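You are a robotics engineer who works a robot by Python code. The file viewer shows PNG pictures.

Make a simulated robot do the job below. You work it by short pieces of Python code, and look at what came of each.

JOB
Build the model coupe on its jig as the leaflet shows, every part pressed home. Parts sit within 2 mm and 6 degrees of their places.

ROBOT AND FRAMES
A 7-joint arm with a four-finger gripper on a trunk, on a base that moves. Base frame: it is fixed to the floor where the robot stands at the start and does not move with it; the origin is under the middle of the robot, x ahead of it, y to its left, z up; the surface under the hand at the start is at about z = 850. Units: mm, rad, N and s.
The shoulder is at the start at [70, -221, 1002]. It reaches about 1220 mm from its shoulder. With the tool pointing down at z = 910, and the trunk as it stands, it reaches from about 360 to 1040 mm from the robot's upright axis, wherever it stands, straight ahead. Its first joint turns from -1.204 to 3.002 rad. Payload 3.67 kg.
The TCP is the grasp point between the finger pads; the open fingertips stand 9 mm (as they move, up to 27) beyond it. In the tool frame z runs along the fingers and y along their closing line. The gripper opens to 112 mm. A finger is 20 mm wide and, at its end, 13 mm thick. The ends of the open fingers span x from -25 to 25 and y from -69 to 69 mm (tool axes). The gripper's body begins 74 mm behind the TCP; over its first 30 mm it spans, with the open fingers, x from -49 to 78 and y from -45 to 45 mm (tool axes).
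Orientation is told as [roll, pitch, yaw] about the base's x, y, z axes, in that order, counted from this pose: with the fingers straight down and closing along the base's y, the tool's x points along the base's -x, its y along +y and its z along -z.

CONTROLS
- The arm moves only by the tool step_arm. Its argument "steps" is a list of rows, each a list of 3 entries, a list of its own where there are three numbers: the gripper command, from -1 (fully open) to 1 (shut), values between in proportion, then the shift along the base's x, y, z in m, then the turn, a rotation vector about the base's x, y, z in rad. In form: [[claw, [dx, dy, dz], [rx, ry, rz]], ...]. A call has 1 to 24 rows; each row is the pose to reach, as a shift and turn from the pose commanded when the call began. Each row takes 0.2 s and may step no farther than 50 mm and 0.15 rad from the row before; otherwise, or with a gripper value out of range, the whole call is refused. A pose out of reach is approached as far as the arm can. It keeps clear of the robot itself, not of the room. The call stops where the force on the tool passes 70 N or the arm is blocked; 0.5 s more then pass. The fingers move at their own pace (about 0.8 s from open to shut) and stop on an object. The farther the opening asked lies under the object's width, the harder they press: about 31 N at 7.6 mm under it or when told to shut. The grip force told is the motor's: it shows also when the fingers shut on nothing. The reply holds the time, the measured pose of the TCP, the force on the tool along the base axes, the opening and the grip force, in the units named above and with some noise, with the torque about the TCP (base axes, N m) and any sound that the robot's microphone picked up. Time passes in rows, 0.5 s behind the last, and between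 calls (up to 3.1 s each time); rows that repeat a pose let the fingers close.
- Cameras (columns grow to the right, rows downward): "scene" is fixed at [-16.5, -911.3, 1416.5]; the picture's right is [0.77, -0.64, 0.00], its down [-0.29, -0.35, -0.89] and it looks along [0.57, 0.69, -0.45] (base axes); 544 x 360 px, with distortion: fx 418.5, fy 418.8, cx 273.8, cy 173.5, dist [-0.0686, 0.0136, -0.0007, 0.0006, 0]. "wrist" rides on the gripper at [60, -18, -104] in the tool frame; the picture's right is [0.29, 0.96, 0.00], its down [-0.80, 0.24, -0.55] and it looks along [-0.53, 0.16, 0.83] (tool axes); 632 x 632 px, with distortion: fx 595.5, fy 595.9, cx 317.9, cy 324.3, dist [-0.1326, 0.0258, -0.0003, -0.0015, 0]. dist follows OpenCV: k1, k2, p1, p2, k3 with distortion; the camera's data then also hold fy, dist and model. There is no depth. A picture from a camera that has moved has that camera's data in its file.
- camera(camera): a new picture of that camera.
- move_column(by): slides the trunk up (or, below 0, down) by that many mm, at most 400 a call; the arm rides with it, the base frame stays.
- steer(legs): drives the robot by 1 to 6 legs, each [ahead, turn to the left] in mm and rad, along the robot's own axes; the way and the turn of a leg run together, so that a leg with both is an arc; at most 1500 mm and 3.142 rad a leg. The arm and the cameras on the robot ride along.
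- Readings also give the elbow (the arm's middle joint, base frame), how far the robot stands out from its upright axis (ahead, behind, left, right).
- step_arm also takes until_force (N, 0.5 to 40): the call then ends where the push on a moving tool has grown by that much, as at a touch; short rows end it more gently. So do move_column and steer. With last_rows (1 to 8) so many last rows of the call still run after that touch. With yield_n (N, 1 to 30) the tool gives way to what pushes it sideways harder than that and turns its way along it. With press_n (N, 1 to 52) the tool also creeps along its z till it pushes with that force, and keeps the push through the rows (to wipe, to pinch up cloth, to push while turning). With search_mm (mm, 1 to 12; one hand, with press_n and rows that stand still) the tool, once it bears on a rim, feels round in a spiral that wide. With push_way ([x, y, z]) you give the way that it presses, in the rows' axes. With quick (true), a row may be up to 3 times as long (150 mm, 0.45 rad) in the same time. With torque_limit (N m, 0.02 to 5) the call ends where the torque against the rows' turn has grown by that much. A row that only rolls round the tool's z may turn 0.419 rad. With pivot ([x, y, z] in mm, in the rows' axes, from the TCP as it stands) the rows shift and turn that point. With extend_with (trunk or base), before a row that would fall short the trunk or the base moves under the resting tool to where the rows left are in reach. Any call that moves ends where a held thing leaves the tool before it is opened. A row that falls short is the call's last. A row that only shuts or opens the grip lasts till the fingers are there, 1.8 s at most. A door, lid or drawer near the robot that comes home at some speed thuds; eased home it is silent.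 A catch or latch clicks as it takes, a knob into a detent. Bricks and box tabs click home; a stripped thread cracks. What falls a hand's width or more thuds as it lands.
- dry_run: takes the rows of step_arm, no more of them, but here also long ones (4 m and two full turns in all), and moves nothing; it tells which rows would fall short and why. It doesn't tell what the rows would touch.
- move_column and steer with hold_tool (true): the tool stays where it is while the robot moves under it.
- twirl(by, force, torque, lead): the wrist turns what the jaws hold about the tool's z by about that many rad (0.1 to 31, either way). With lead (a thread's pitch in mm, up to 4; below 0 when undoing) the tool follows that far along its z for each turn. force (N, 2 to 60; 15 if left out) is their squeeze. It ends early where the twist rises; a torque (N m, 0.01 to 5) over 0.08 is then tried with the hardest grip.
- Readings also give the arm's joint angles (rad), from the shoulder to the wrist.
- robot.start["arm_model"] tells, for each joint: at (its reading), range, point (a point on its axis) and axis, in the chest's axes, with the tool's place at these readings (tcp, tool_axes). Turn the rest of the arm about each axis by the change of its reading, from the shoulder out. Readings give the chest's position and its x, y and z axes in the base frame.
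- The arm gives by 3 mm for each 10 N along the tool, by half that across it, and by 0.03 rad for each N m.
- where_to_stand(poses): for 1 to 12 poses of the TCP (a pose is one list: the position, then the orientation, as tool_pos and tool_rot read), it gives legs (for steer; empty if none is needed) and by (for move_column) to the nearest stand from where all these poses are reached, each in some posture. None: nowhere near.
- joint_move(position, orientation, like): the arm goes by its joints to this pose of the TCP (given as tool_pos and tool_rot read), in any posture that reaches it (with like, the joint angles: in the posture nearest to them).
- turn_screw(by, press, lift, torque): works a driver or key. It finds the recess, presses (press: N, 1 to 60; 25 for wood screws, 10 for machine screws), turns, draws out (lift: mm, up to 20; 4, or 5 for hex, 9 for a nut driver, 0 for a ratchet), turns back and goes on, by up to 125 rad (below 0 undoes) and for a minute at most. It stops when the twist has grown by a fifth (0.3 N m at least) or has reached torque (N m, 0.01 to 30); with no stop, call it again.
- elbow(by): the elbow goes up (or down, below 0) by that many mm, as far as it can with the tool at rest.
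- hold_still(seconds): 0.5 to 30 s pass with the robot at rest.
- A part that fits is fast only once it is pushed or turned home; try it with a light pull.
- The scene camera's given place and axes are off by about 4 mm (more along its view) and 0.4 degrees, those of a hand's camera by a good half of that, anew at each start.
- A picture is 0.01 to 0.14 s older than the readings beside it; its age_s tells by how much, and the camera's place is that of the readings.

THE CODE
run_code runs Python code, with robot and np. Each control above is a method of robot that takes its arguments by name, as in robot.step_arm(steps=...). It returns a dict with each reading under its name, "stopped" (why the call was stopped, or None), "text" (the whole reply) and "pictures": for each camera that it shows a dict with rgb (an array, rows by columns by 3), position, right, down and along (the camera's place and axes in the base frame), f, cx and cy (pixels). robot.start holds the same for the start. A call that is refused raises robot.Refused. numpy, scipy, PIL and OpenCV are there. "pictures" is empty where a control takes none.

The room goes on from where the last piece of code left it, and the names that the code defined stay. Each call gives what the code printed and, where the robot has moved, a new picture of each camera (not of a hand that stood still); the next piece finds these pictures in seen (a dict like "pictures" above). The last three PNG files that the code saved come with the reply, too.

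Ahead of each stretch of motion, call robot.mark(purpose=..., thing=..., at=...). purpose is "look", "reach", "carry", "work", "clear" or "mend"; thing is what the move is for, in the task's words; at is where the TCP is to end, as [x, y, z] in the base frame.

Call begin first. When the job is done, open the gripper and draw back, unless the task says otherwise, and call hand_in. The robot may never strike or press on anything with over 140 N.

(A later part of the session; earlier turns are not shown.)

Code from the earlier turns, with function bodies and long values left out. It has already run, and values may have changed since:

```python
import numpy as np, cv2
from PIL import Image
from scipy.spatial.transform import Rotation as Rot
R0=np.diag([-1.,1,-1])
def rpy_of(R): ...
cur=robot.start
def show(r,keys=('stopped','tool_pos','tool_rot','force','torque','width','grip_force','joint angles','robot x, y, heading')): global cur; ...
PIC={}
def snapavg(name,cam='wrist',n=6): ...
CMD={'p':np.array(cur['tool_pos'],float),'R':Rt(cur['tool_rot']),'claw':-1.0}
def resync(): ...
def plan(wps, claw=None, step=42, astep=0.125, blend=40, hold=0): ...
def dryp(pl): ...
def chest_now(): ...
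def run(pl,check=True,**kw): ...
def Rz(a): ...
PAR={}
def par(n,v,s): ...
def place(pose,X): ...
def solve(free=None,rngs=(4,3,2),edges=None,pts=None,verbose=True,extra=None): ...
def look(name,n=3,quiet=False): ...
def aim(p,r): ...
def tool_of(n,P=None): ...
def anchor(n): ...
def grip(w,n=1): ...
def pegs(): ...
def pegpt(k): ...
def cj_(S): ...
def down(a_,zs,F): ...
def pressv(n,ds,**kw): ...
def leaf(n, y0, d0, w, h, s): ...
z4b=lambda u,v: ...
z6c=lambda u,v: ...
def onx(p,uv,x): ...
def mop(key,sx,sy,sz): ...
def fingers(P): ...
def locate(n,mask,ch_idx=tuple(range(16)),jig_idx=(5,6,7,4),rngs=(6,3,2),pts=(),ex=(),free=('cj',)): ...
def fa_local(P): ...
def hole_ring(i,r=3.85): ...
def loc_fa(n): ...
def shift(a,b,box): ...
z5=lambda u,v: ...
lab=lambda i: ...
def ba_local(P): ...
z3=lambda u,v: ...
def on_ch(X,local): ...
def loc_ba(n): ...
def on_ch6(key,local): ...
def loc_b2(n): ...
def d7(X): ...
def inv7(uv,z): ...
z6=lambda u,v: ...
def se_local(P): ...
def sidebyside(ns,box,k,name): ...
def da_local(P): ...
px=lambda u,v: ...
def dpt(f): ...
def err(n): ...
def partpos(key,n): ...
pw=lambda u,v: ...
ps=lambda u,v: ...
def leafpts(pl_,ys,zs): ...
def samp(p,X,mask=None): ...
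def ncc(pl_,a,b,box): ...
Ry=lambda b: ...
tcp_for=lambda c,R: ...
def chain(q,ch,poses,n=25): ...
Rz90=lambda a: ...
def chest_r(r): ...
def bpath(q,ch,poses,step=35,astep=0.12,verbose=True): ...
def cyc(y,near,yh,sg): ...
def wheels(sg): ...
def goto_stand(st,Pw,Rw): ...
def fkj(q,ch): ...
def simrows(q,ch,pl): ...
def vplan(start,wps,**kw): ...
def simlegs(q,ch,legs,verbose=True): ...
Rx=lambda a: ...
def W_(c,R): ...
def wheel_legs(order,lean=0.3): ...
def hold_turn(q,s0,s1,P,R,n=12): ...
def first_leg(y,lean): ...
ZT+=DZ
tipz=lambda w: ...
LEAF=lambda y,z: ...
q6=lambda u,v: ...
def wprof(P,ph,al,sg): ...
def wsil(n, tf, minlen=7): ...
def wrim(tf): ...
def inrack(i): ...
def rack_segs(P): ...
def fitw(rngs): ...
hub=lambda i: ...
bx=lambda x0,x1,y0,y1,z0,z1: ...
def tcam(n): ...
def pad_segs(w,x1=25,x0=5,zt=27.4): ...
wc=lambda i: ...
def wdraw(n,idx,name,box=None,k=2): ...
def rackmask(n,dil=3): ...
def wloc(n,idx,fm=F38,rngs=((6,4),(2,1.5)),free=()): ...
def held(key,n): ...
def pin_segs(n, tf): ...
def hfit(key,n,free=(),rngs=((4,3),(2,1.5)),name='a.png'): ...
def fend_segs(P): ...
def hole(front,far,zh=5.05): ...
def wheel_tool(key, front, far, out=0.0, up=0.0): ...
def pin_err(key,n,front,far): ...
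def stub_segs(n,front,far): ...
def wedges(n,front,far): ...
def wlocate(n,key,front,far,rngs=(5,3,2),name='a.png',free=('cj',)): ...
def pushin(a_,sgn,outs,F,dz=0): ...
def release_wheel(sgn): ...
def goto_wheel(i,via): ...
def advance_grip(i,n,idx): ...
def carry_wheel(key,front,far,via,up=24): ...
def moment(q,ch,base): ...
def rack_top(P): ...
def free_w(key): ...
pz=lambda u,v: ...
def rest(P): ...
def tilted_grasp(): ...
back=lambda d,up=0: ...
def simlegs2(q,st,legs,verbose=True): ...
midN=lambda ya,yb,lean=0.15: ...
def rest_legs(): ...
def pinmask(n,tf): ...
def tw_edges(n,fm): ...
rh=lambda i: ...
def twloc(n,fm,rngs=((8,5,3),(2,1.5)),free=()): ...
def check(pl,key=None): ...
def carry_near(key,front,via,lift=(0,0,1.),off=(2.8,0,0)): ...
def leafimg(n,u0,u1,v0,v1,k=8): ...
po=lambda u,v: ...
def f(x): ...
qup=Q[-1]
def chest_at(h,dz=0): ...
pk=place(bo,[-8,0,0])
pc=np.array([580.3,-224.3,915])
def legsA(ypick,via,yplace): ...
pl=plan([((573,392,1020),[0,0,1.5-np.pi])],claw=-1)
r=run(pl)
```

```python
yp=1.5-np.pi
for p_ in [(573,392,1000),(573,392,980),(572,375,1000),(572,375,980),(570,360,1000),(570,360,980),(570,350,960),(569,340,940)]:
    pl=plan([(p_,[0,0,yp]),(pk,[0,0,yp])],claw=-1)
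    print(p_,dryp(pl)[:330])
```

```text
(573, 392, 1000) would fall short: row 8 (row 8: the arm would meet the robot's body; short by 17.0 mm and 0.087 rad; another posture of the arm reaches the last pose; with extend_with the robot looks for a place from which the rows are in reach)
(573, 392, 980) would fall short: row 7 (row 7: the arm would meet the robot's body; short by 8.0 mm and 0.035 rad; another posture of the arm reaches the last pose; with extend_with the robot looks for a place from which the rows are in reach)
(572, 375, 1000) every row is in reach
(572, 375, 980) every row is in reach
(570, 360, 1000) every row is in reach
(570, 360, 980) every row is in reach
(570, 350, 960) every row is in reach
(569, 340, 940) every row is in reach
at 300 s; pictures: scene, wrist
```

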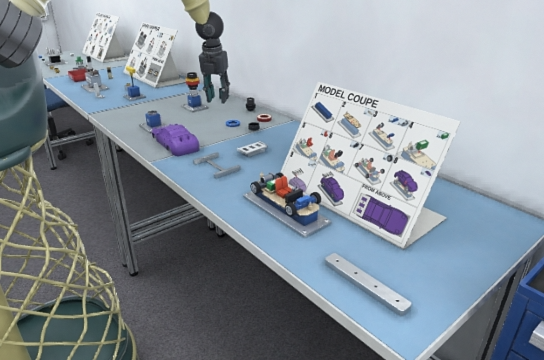

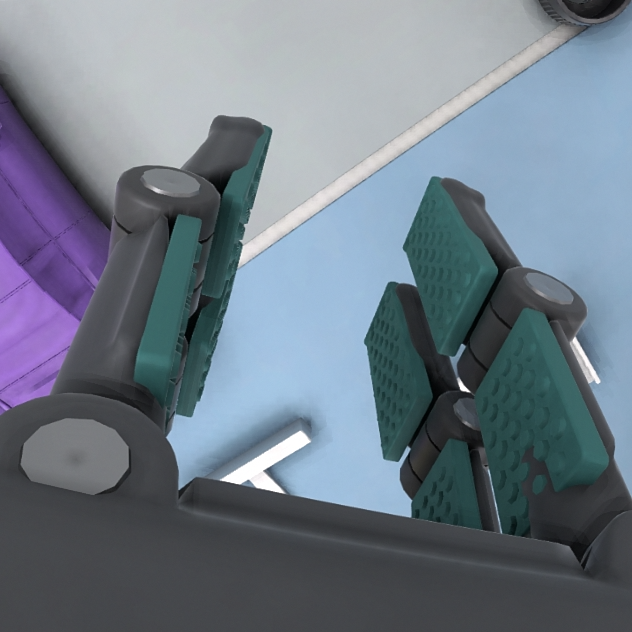

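```python
full=plan([((571,366,1000),[0,0,yp]),(pk,[0,0,yp]),(pk+[0,0,110],[0,0,yp]),((pk+pc)/2*[1,1,0]+[0,0,1000],[0,0,3.1]),(pc+[0,0,80],[0,0,np.pi/2]),(pc,[0,0,np.pi/2])],claw=-1)
print(dryp(full))
robot.mark(purpose='reach',thing='body',at=[571,366,1000])
pl=plan([((571,366,1000),[0,0,yp])],claw=-1)
r=run(pl)
look('bo1',4)
Image.fromarray(cv2.resize(PIC['bo1']['rgb'],None,fx=2,fy=2,interpolation=cv2.INTER_CUBIC)).save('a.png')
```

```text
every row is in reach
NOT RUN: would fall short: row 8 (row 8: the arm would meet the robot's body; short by 9.0 mm and 0.052 rad; another posture of the arm reaches the last pose; with extend_with the robot looks for a place from which the rows are in reach)
bo1 cam-implied tool [ 709.87  266.56 1019.13] [0.0014, 0.1605, -2.4698] - cmd [ 0.37 -0.14  0.03] [-1.2  0.9  0.2] - reading [ 0.37 -0.14  0.03]
at 300 s; pictures: scene, wrist, a.png
```

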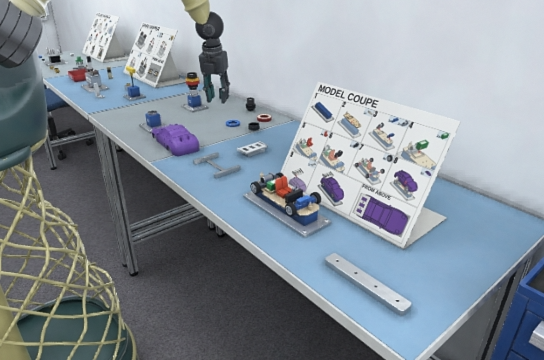

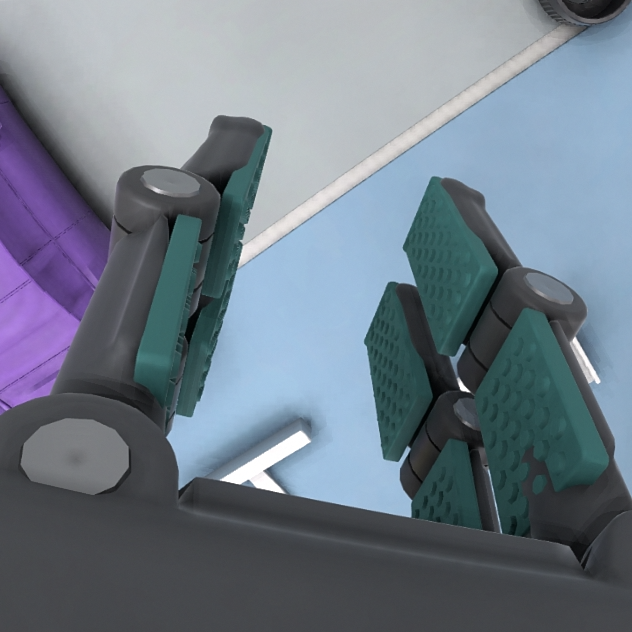

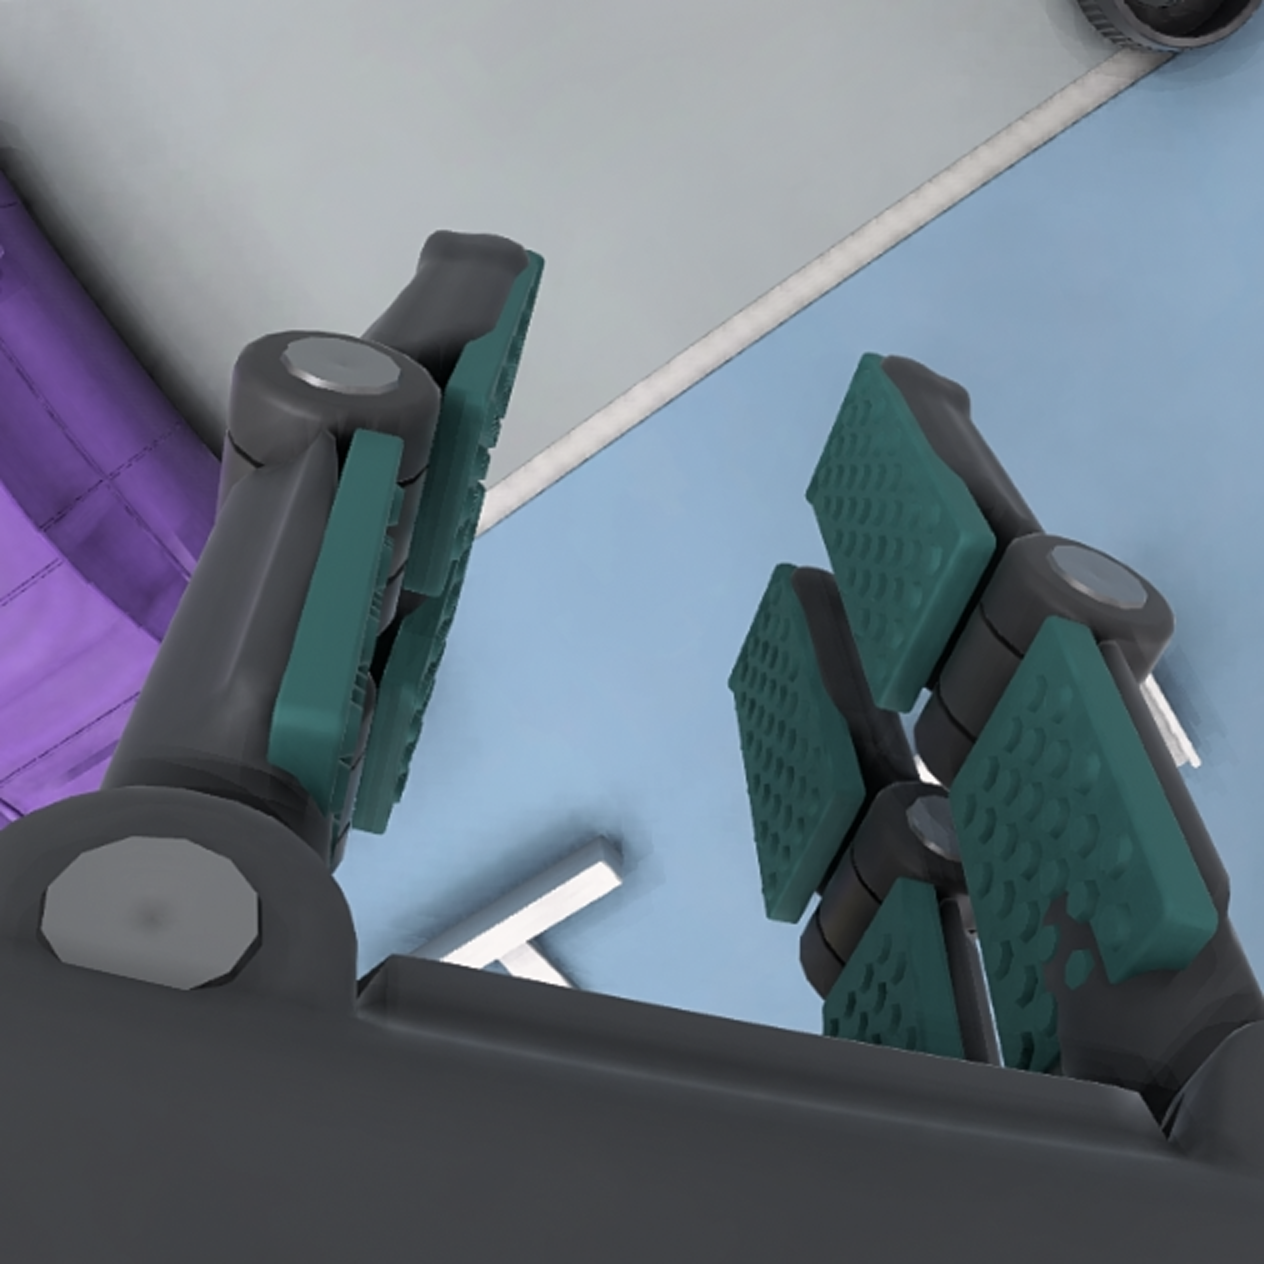

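```python
print(cur['elbow'],fkj(np.array(cur['joint angles']),chest_now())[2].round())
for z in (1000,980,960,940):
    out=[]
    for y in (336,346,356,366,376):
        t=dryp(plan([((570,y,z),[0,0,yp])],claw=-1));out.append('ok' if 'every' in t else t[t.find('short by'):][:17])
    print(z,out)
for z in (1000,980,960):
    print(z,dryp(plan([((570,346,960),[0,0,yp]),(pk,[0,0,yp]),((pk[0],pk[1],z),[0,0,yp])],claw=-1,blend=0.1))[:200])
```

```text
[448.8, 299.5, 1655.0] [[  91.  208. 1302.]
 [ 105.  124. 1302.]
 [ 199.  176. 1415.]
 [ 446.  299. 1655.]
 [ 543.  289. 1531.]
 [ 681.  245. 1238.]
 [ 688.  251. 1184.]]
1000 ['ok', 'ok', 'ok', 'short by 10.0 mm ', 'short by 11.0 mm ']
980 ['ok', 'ok', 'ok', 'ok', 'short by 7.0 mm a']
960 ['ok', 'ok', 'ok', 'ok', 'ok']
940 ['ok', 'ok', 'ok', 'ok', 'ok']
1000 every row is in reach
980 every row is in reach
960 every row is in reach
at 300 s; pictures: scene, wrist
```

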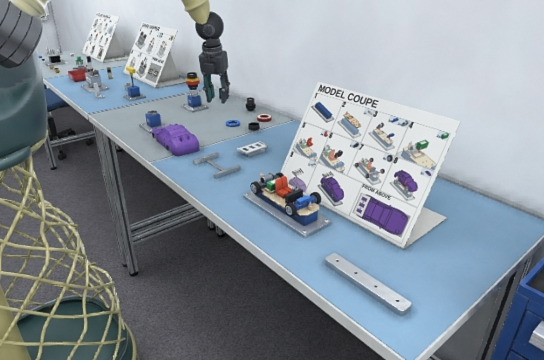

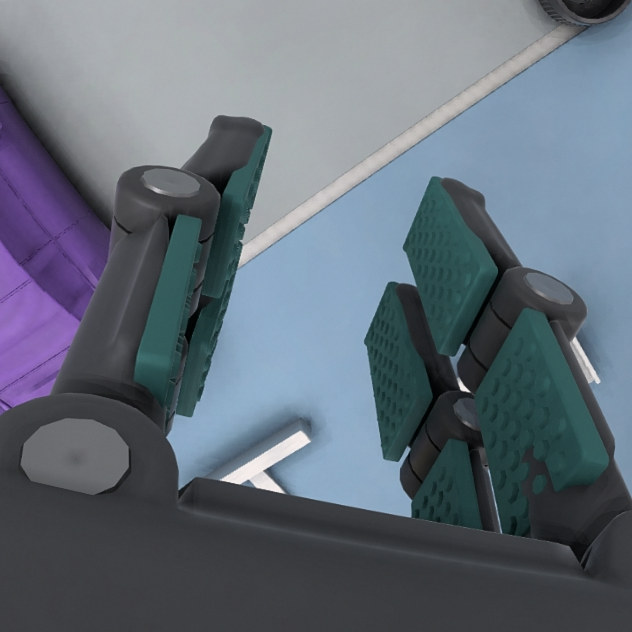

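```python
robot.mark(purpose='reach',thing='body',at=[569,342,992])
pl=plan([((569,342,992),[0,0,yp])],claw=-1)
r=run(pl)
if r:
    look('bo1',4)
    Image.fromarray(cv2.resize(PIC['bo1']['rgb'],None,fx=2,fy=2,interpolation=cv2.INTER_CUBIC)).save('a.png')
```

```text
stopped: None; tool_pos: [569.2, 342.4, 992.5]; tool_rot: [0.003, -0.001, -1.645]; force: [-0.7, -0.6, 0.1]; torque: [-0.04, -0.01, -0.03]; width: 111.6; grip_force: 0.1; joint angles: [2.47, -0.258, 0.159, 2.203, -2.738, 0.248, -1.429]; robot x, y, heading: [-2.7, 334.7, 0.172]
  >> joints allow a turn about the tool's z of: [0.0, -1.571] | stops so far: 1
  err vs cmd [0.2 0.4 0.5] [-1.2 -2.9 -3.4] mrad
bo1 cam-implied tool [568.07 342.95 991.63] [0.0048, -0.0007, -1.6435] - cmd [-0.93  0.95 -0.37] [-1.  -4.7 -1.9] - reading [-1.13  0.55 -0.87]
at 303 s; pictures: scene, wrist, a.png
```

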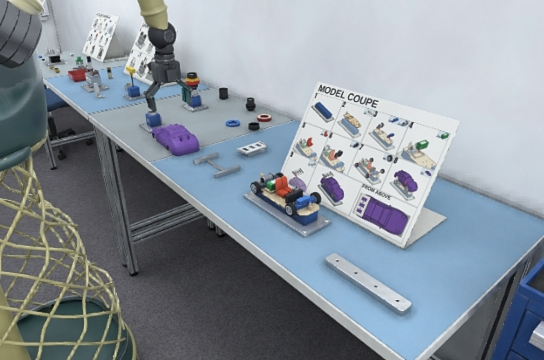

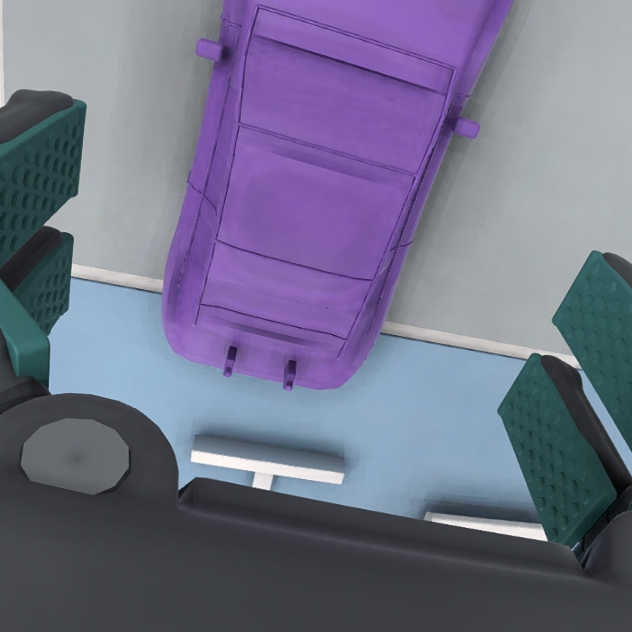

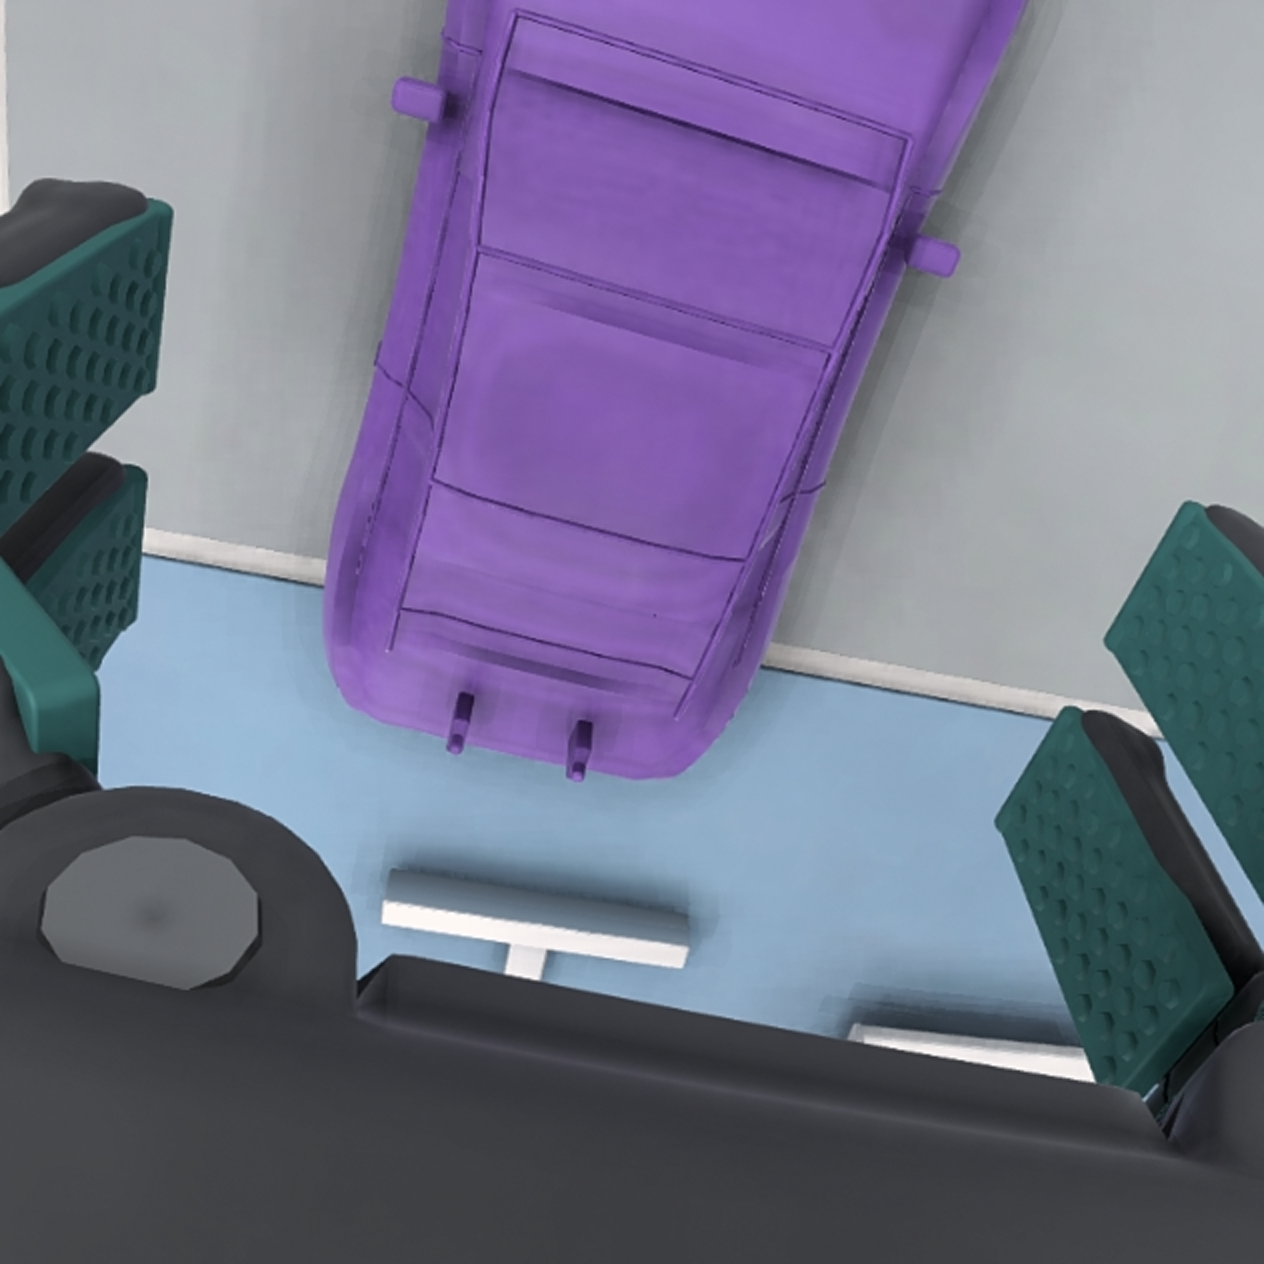

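```python
def crop(n,box,k,name=None,gain=1.0):
    x0,y0,x1,y1=box;im=PIC[n]['rgb'][y0:y1,x0:x1].astype(float)
    if gain!=1: im=(im-im.mean((0,1)))*gain+128
    im=cv2.resize(np.clip(im,0,255).astype(np.uint8),None,fx=k,fy=k,interpolation=cv2.INTER_CUBIC)
    if name: Image.fromarray(im).save(name)
    return im
crop('bo1',(180,0,500,220),4,'a.png',1.5);crop('bo1',(150,200,450,400),4,'b.png',1.5);crop('over1',(400,0,550,225),6,'c.png',1.5)
```

```text
at 303 s; pictures: a.png, b.png, c.png
```

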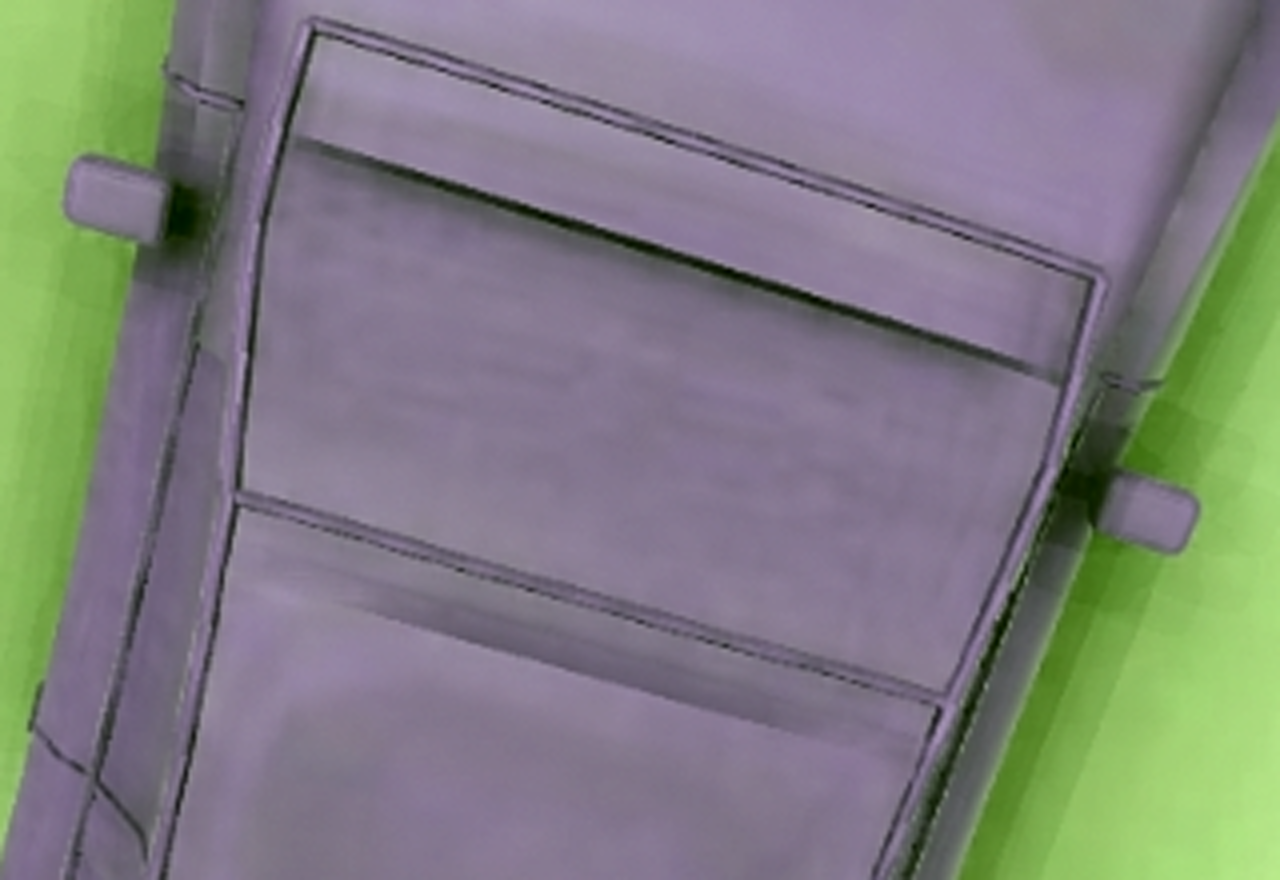

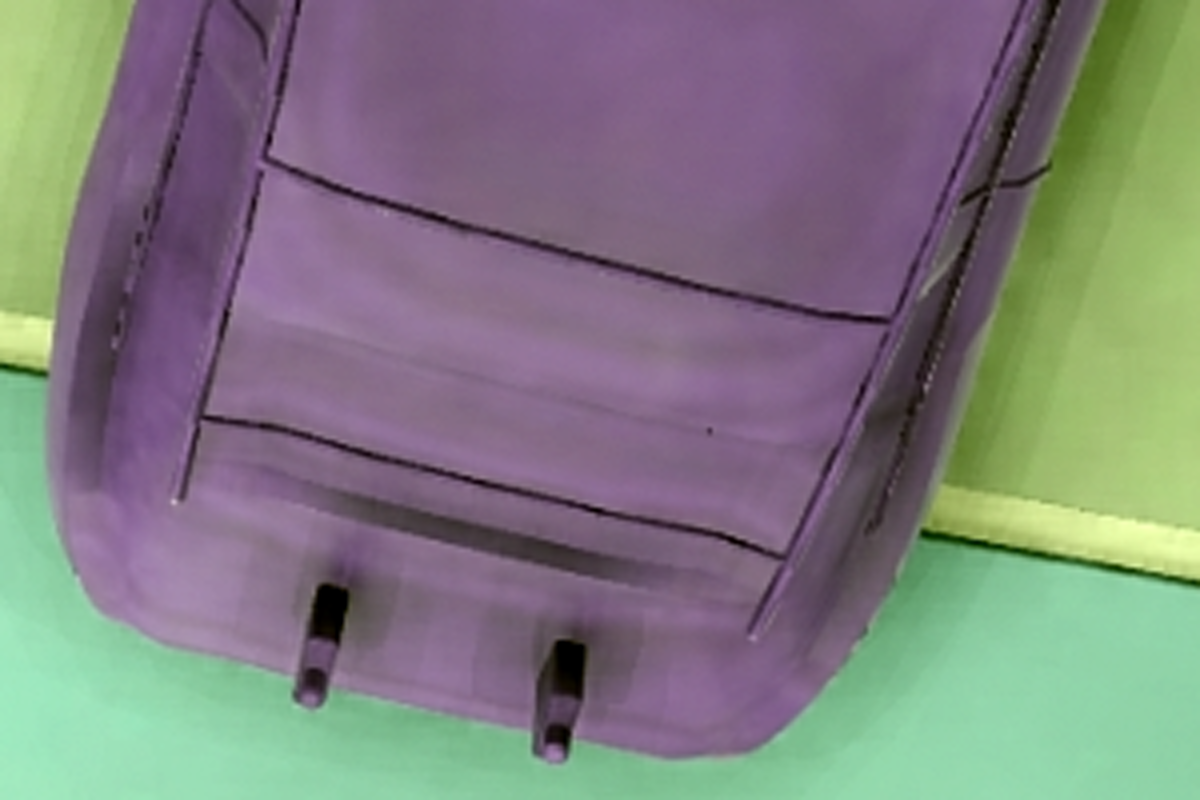

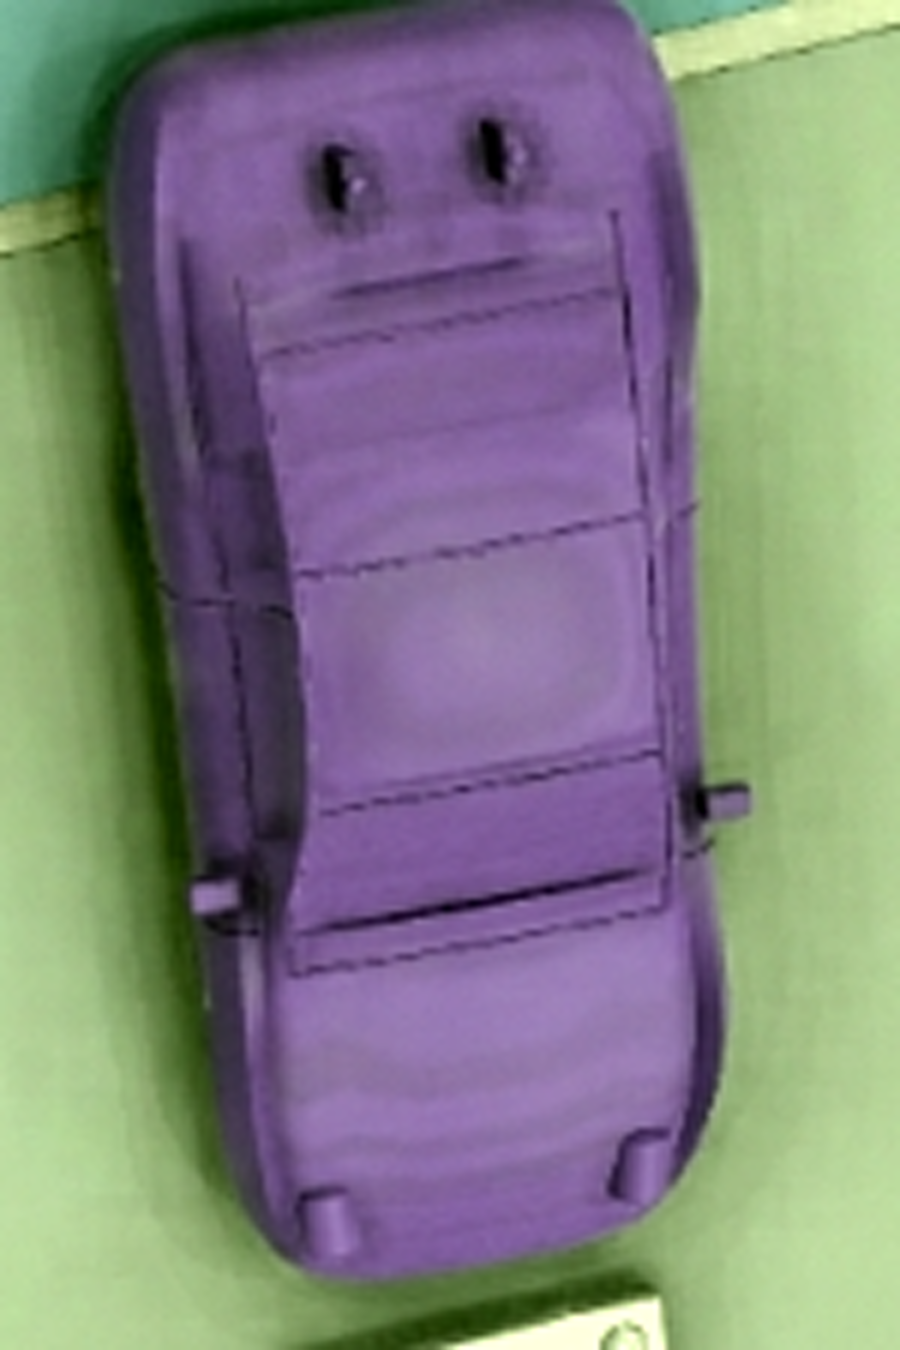

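```python
def px(x0,y0,k,X,Y): return np.array([x0+(X+.5)/k-.5,y0+(Y+.5)/k-.5])
BF=['A','B','C','D','E','M','P']
par('bA',[42.1,34.6,36],[.5,1,10]);par('bB',[6.9,30.5,55],[.5,1.5,10]);par('bC',[-35.3,30.5,55],[.5,1,10]);par('bD',[-68,32,42],[8,3,10]);par('bE',[-80,33,38],[8,3,10]);par('bM',[24,47.2,35],[.5,.7,10]);par('bP',[-95,13.1,55],[.5,.4,10])
par('bo0',[568.8,343.8,ZT,1.5],[5,5,.01,.05])
def bfeat(P,f,s): return P['b'+f]*[1,s,1]
def bpt(key,f,s): return lambda P: place(P[key],bfeat(P,f,s))
OB={'bo1':{('A',1):px(180,0,4,311,24),('A',-1):px(180,0,4,1100,275),('B',1):px(180,0,4,232,495),('B',-1):px(180,0,4,945,700),('M',1):px(180,0,4,116,197),('M',-1):px(180,0,4,1150,513),
 ('C',1):px(150,200,4,262,160),('C',-1):px(150,200,4,895,323),('D',1):px(150,200,4,198,419),('D',-1):px(150,200,4,788,559),('E',1):px(150,200,4,176,500),('E',-1):px(150,200,4,754,636),('P',1):px(150,200,4,312,697),('P',-1):px(150,200,4,555,751)},
 'over1':{k:px(400,0,6,*v) for k,v in {('A',1):(667,908),('A',-1):(290,975),('B',1):(664,750),('B',-1):(306,816),('C',1):(650,512),('C',-1):(294,577),('D',1):(622,288),('D',-1):(255,357),('E',1):(616,212),('E',-1):(238,278),('M',1):(727,803),('M',-1):(214,897),('P',1):(517,160),('P',-1):(360,187)}.items()}}
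def bpts(views,key='bo0'): return [(n,bpt(key,*k),uv,0.6) for n in views for k,uv in OB[n].items()]
solve(free=['bo0','e_bo1','e_over1']+['b'+f for f in BF],rngs=(1,),edges=[],pts=bpts(['bo1','over1']),verbose=2)
```

```text
edges []
pts [('bo1', [-0.3, -0.2]), ('bo1', [-0.3, 0.0]), ('bo1', [0.1, -0.2]), ('bo1', [0.3, 0.2]), ('bo1', [0.2, 0.1]), ('bo1', [0.2, -0.1]), ('bo1', [-0.3, -0.1]), ('bo1', [0.0, 0.1]), ('bo1', [-0.1, -0.3]), ('bo1', [-0.4, 0.2]), ('bo1', [0.1, -0.1]), ('bo1', [0.2, 0.1]), ('bo1', [0.3, -0.0]), ('bo1', [0.0, 0.2]), ('over1', [-0.2, 0.2]), ('over1', [0.2, 0.3]), ('over1', [-0.2, -0.0]), ('over1', [0.5, -0.4]), ('over1', [-0.6, 0.1]), ('over1', [0.1, -0.2]), ('over1', [0.2, 0.2]), ('over1', [-0.1, -0.1]), ('over1', [0.1, -0.3]), ('over1', [0.3, 0.1]), ('over1', [0.3, 0.0]), ('over1', [-0.1, -0.2]), ('over1', [-0.1, -0.2]), ('over1', [-0.6, 0.1])]
bo0 [570.036, 341.9958, 850.1, 1.5004] +- [0.488, 0.549, 0.01, 0.001]
e_bo1 [-0.13, -0.27, -0.27, -0.33, 0.11, -0.11] +- [0.445, 0.479, 0.466, 1.178, 1.132, 1.134]
e_over1 [-0.27, -0.29, -0.02, -0.97, 0.83, 0.67] +- [0.453, 0.458, 0.486, 0.922, 0.898, 1.087]
bA [41.8, 34.73, 38.48] +- [0.295, 0.236, 1.379]
bB [6.83, 31.22, 55.42] +- [0.283, 0.2, 1.128]
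bC [-35.11, 29.95, 58.5] +- [0.313, 0.181, 0.951]
bD [-69.96, 31.05, 48.69] +- [0.423, 0.192, 0.961]
bE [-82.3, 31.55, 45.95] +- [0.438, 0.194, 0.951]
bM [24.03, 47.15, 38.47] +- [0.282, 0.264, 1.246]
bP [-94.84, 13.04, 57.11] +- [0.35, 0.154, 0.835]
at 303 s; pictures: none, as the robot has not moved
```

```python
print([(w_,round(float(tipz(w_)),1)) for w_ in (112,105,100,95,92,88,80,60,44)])
anchor('bo1')
gp=place(PAR['bo0'],[-8,0,27.0]);gr=[0,0,PAR['bo0'][3]-np.pi]
a_=aim(gp,gr);print(gp,a_[0])
robot.mark(purpose='reach',thing='body',at=gp.round(1).tolist())
pl=plan([(a_[0]+[0,0,50],a_[1]),(a_[0],a_[1])],step=30)
check(pl)
r=run(pl)
if r:
    look('bo2',4);crop('bo2',(0,0,632,632),2,'a.png')
```

```text
[(112, 9.9), (105, 12.7), (100, 14.8), (95, 16.8), (92, 17.8), (88, 18.8), (80, 20.8), (60, 24.7), (44, 26.5)]
anchor bo1 [568.69 342.91 992.34] [0.0038, -0.0005, -1.6444] off [-0.31  0.91  0.34]
[569.47 334.02 877.1 ] [569.78 333.11 876.76]
rows 5 q end [2.21, -0.23, 0.13, 2.13, -2.71, 0.07, -1.5] step [0.06, 0.01, 0.01, 0.02, 0.02, 0.05, 0.04] marg 0.12 s6 0.07 err 0.0 lat -139 fwd 392
   [569, 340, 976] low [599, 313, 949] cam [557, 421, 1081]
   [570, 333, 888] low [600, 306, 861] cam [558, 414, 994]
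stopped: None; tool_pos: [571.2, 332.4, 876.2]; tool_rot: [-0.003, -0.002, -1.64]; force: [0.1, -0.1, -0.5]; torque: [0.02, 0.0, -0.02]; width: 111.6; grip_force: 0.0; joint angles: [2.213, -0.241, 0.124, 2.129, -2.548, 0.079, -1.655]; robot x, y, heading: [-2.8, 334.7, 0.172]
  >> joints allow a turn about the tool's z of: [1.047, -1.571] | stops so far: 1
  err vs cmd [ 1.42 -0.71 -0.56] [-2.6 -0.6 -1.6] mrad
bo2 cam-implied tool [571.17 332.43 875.2 ] [-0.0016, -0.0021, -1.6373] - cmd [ 1.39 -0.67 -1.56] [-2.8 -2.   1. ] - reading [-0.03  0.03 -1.  ]
at 304 s; pictures: scene, wrist, a.png
```

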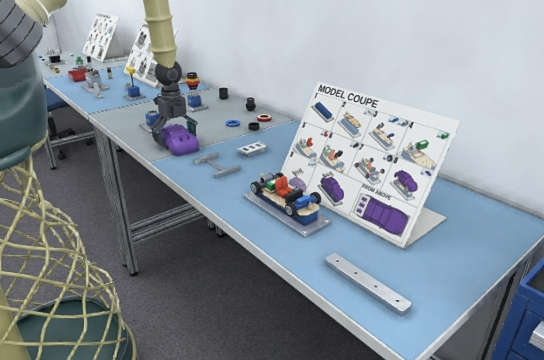

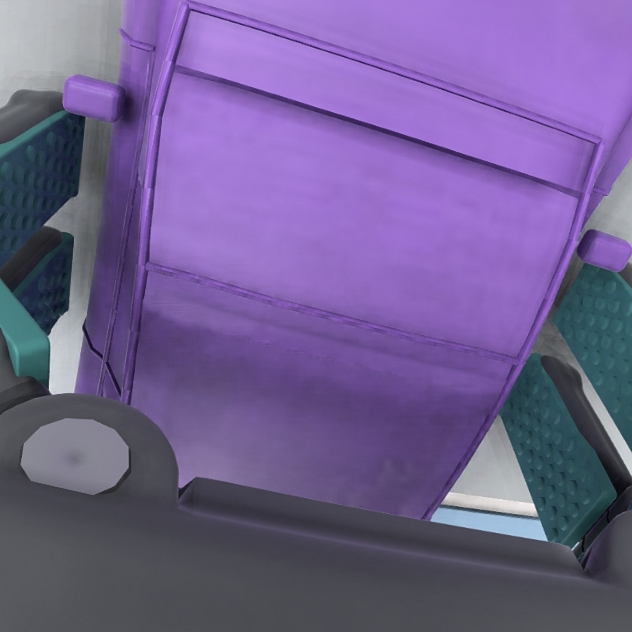

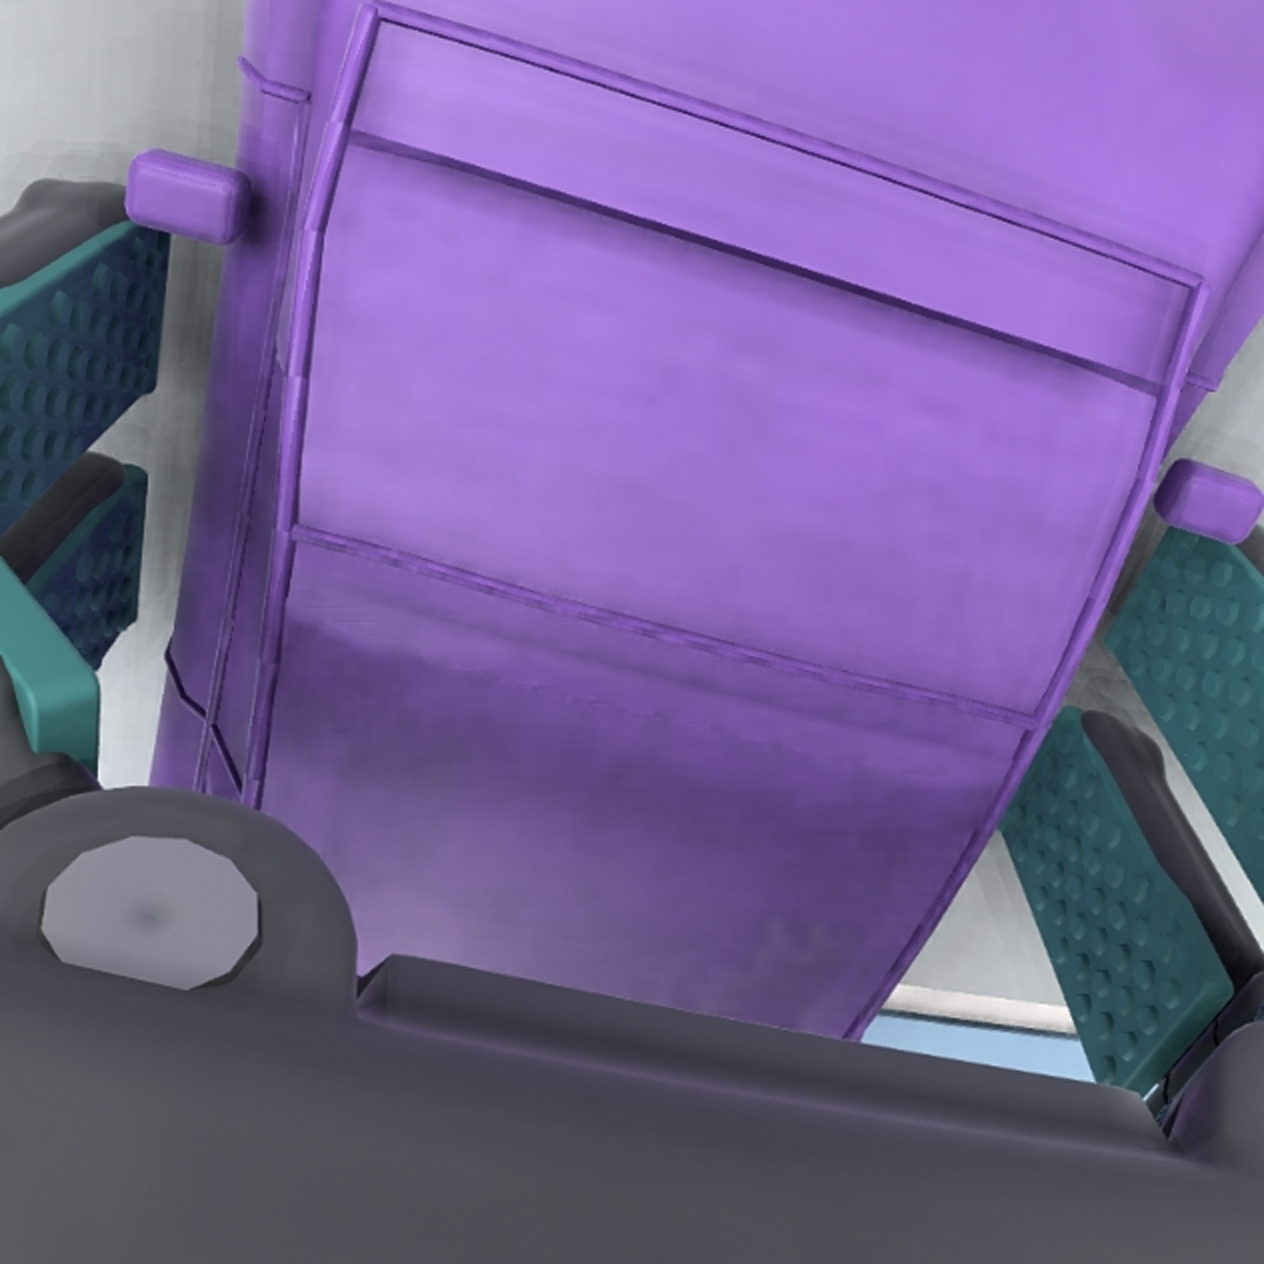

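```python
OB['bo2']={k:px(0,0,2,*v) for k,v in {('A',1):(370,12),('A',-1):(1202,283),('B',1):(287,531),('B',-1):(1036,720),('M',1):(187,198),('M',-1):(1209,502)}.items()}
solve(free=['bo0','e_bo1','e_over1','e_bo2']+['b'+f for f in BF],rngs=(1,),edges=[],pts=bpts(['bo1','over1'])+[(n,f,uv,1.5) for n,f,uv,s in bpts(['bo2'])],verbose=2)
Pt,Rt_=tool_of('bo2');print('TCP in body frame',Rz(PAR['bo0'][3]).T@(Pt-PAR['bo0'][:3]),rpy_of(Rt_)-[0,0,PAR['bo0'][3]-np.pi])
```

```text
edges []
pts [('bo1', [-0.4, -0.2]), ('bo1', [-0.0, 0.1]), ('bo1', [-0.1, -0.1]), ('bo1', [0.5, 0.4]), ('bo1', [0.4, 0.2]), ('bo1', [-0.5, -0.4]), ('bo1', [-0.3, -0.1]), ('bo1', [0.0, 0.1]), ('bo1', [-0.1, -0.3]), ('bo1', [-0.3, 0.2]), ('bo1', [0.1, -0.1]), ('bo1', [0.2, 0.0]), ('bo1', [0.3, -0.0]), ('bo1', [0.1, 0.2]), ('over1', [-0.1, 0.4]), ('over1', [0.3, 0.4]), ('over1', [-0.1, 0.1]), ('over1', [0.6, -0.2]), ('over1', [-0.6, 0.1]), ('over1', [0.1, -0.2]), ('over1', [0.2, 0.2]), ('over1', [-0.1, -0.1]), ('over1', [0.0, -0.3]), ('over1', [0.3, 0.1]), ('over1', [0.0, -0.3]), ('over1', [-0.2, -0.6]), ('over1', [-0.2, -0.2]), ('over1', [-0.6, 0.1]), ('bo2', [0.8, -0.7]), ('bo2', [-0.9, 0.8]), ('bo2', [1.1, -0.7]), ('bo2', [-0.6, 0.3]), ('bo2', [-1.8, -0.3]), ('bo2', [1.4, -0.1])]
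bo0 [570.0946, 341.3948, 850.1, 1.5009] +- [0.36, 0.445, 0.01, 0.001]
e_bo1 [-0.17, 0.23, -0.02, 0.32, 0.12, 0.15] +- [0.364, 0.379, 0.417, 1.12, 1.089, 1.075]
e_over1 [-0.3, -0.41, -0.06, -1.42, 0.86, 0.89] +- [0.443, 0.448, 0.485, 0.834, 0.826, 1.074]
e_bo2 [0.08, -0.58, -0.35, -0.37, 0.09, -0.28] +- [0.358, 0.391, 0.401, 1.182, 1.166, 1.108]
bA [41.78, 34.68, 39.29] +- [0.278, 0.206, 0.887]
bB [6.9, 31.2, 56.19] +- [0.275, 0.17, 0.704]
bC [-35.08, 29.92, 58.84] +- [0.311, 0.173, 0.737]
bD [-69.89, 31.02, 49.06] +- [0.415, 0.185, 0.748]
bE [-82.22, 31.52, 46.33] +- [0.427, 0.188, 0.74]
bM [23.87, 47.08, 38.07] +- [0.271, 0.23, 0.803]
bP [-94.78, 13.03, 57.45] +- [0.341, 0.154, 0.642]
TCP in body frame [-8.18 -1.58 25.79] [-0. -0.  0.]
at 304 s; pictures: none, as the robot has not moved
```

```python
r=grip(83)
look('bo3',4);crop('bo3',(0,0,632,632),2,'a.png')
```

```text
stopped: None; tool_pos: [570.4, 333.6, 877.5]; tool_rot: [-0.004, -0.002, -1.64]; force: [0.0, 0.1, 0.2]; torque: [0.0, 0.01, -0.01]; width: 95.3; grip_force: 30.7; joint angles: [2.215, -0.243, 0.122, 2.129, -2.55, 0.082, -1.655]; robot x, y, heading: [-2.7, 334.7, 0.172]
  >> mean force: [0.04, -0.41, 0.87] | joints allow a turn about the tool's z of: [1.047, -1.571] | stops so far: 1
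bo3 cam-implied tool [571.38 332.81 877.89] [-0.0075, -0.0036, -1.6382] - cmd [ 1.6  -0.3   1.13] [-3.9  4.   0.1] - reading [ 0.98 -0.79  0.39]
at 305 s; pictures: scene, wrist, a.png
```

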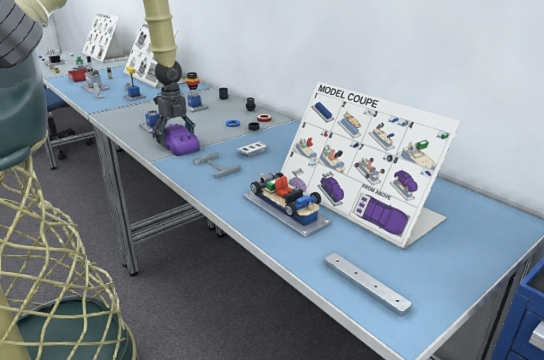

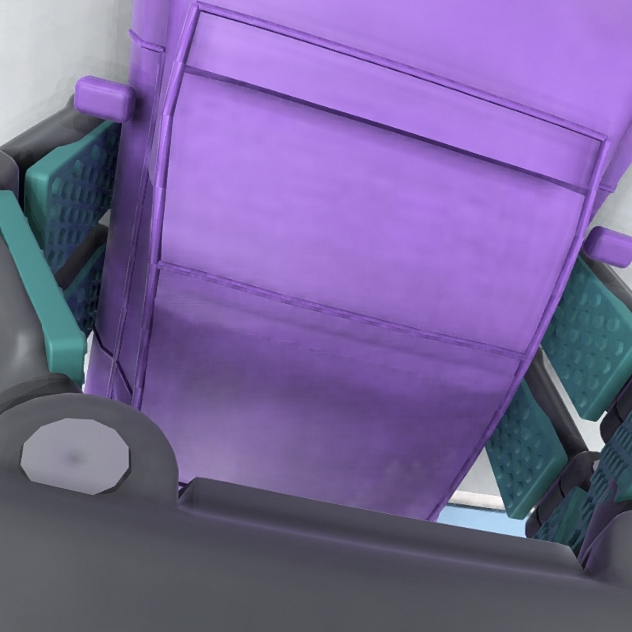

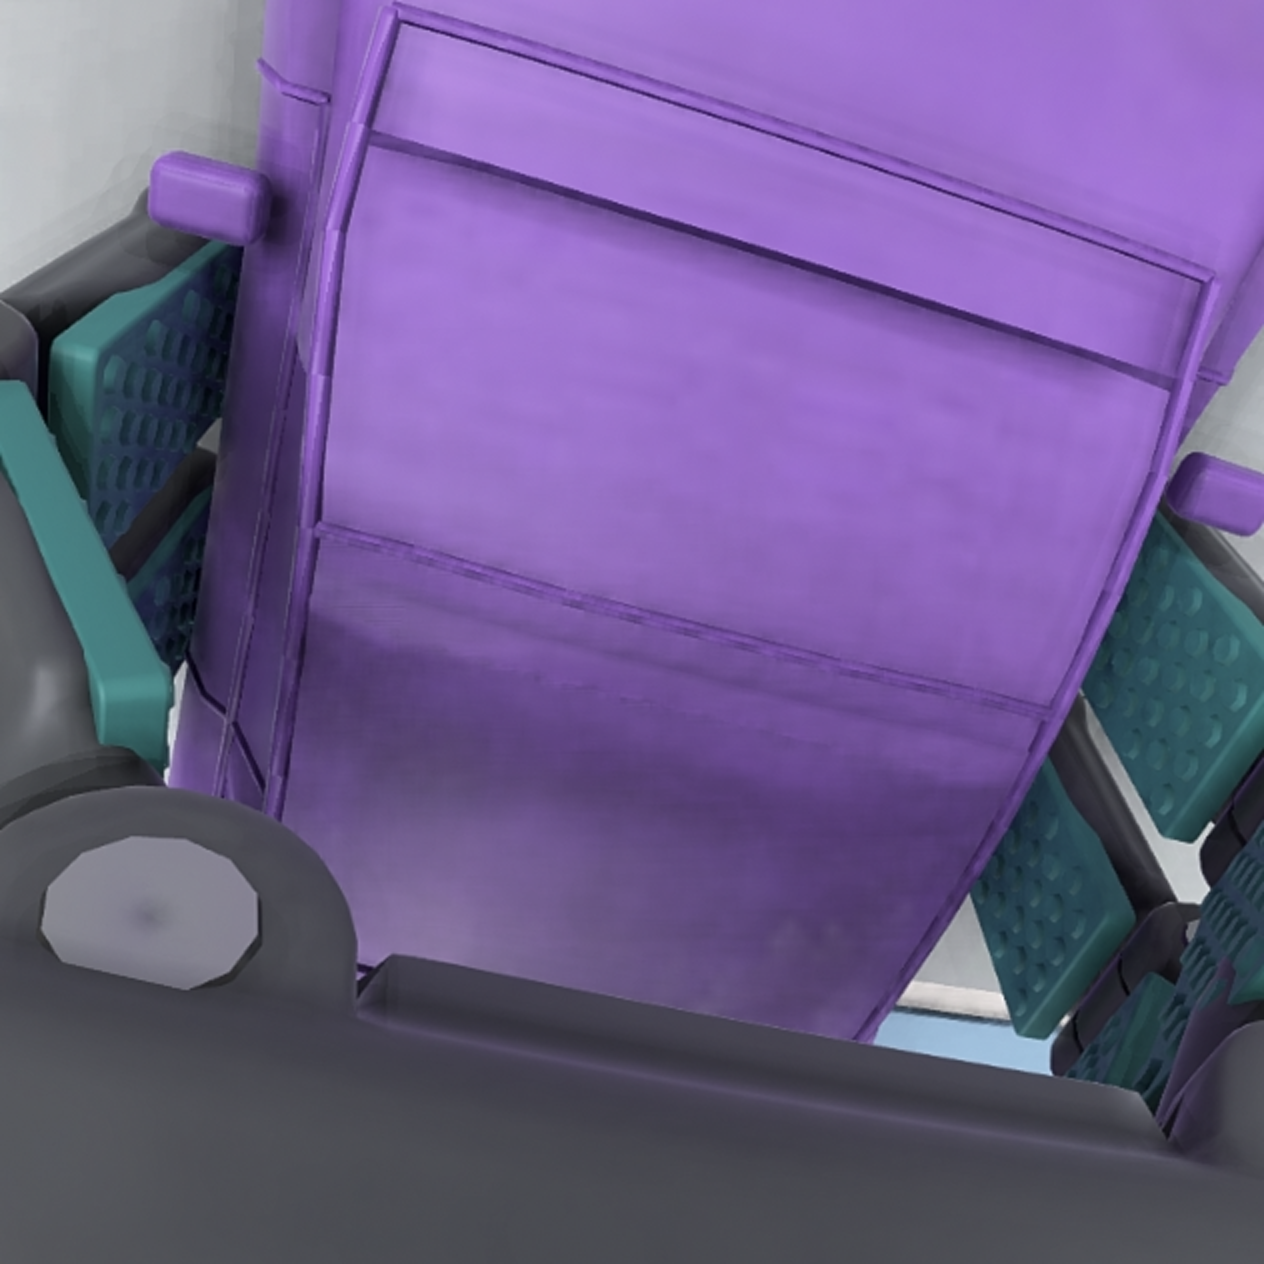

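```python
def track(n0,n1,uv,h=16,s=30,guess=(0,0)):
    g0=cv2.GaussianBlur(PIC[n0]['rgb'].astype(np.float32),(0,0),0.8);g1=cv2.GaussianBlur(PIC[n1]['rgb'].astype(np.float32),(0,0),0.8)
    g0=cv2.copyMakeBorder(g0,80,80,80,80,cv2.BORDER_REPLICATE);g1=cv2.copyMakeBorder(g1,80,80,80,80,cv2.BORDER_REPLICATE)
    u,v=np.round(uv).astype(int)+80;hu=h;t0=max(v-h,80);t1=min(v+h,80+631);l0=max(u-h,80);l1=min(u+h,80+631-int(max(guess[0],0))-3)
    T=g0[t0:t1+1,l0:l1+1];gx,gy=map(int,guess);S=g1[t0-s+gy:t1+1+s+gy,l0-s+gx:l1+1+s+gx]
    M=cv2.matchTemplate(S,T,cv2.TM_CCOEFF_NORMED);j,i=np.unravel_index(M.argmax(),M.shape)
    sub=lambda a,b,c:0.5*(a-c)/(a-2*b+c)
    d=np.array([i-s+gx+(sub(*M[j,i-1:i+2]) if 0<i<M.shape[1]-1 else 0),j-s+gy+(sub(*M[j-1:j+2,i]) if 0<j<M.shape[0]-1 else 0)])
    return np.array(uv)+d,M.max()
OB['bo3']={}
for k,uv in OB['bo2'].items():
    u2,sc=track('bo2','bo3',uv,h=12 if k[0]!='M' else 20,s=12,guess=(8,-2));OB['bo3'][k]=u2;print(k,uv,u2-uv,round(sc,2))
Pt,Rt_=tool_of('bo2');U=Rt_@R0.T
t=U.T@(PAR['bo0'][:3]-Pt);Rr=U.T@Rz(PAR['bo0'][3]);print('before grip',t,Rot.from_matrix(Rr).as_euler('xyz'))
```

```text
('A', 1) [184.75   5.75] [10.1   1.14] 0.99
('A', -1) [600.75 141.25] [ 5.86 -2.53] 0.98
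('B', 1) [143.25 265.25] [11.85 -1.66] 0.97
('B', -1) [517.75 359.75] [ 7.01 -3.2 ] 0.95
('M', 1) [93.25 98.75] [10.87  0.24] 0.94
('M', -1) [604.25 250.75] [ 6.31 -3.86] 0.92
before grip [ -8.23  -1.51 -25.78] [-0.   -0.    3.14]
at 305 s; pictures: none, as the robot has not moved
```

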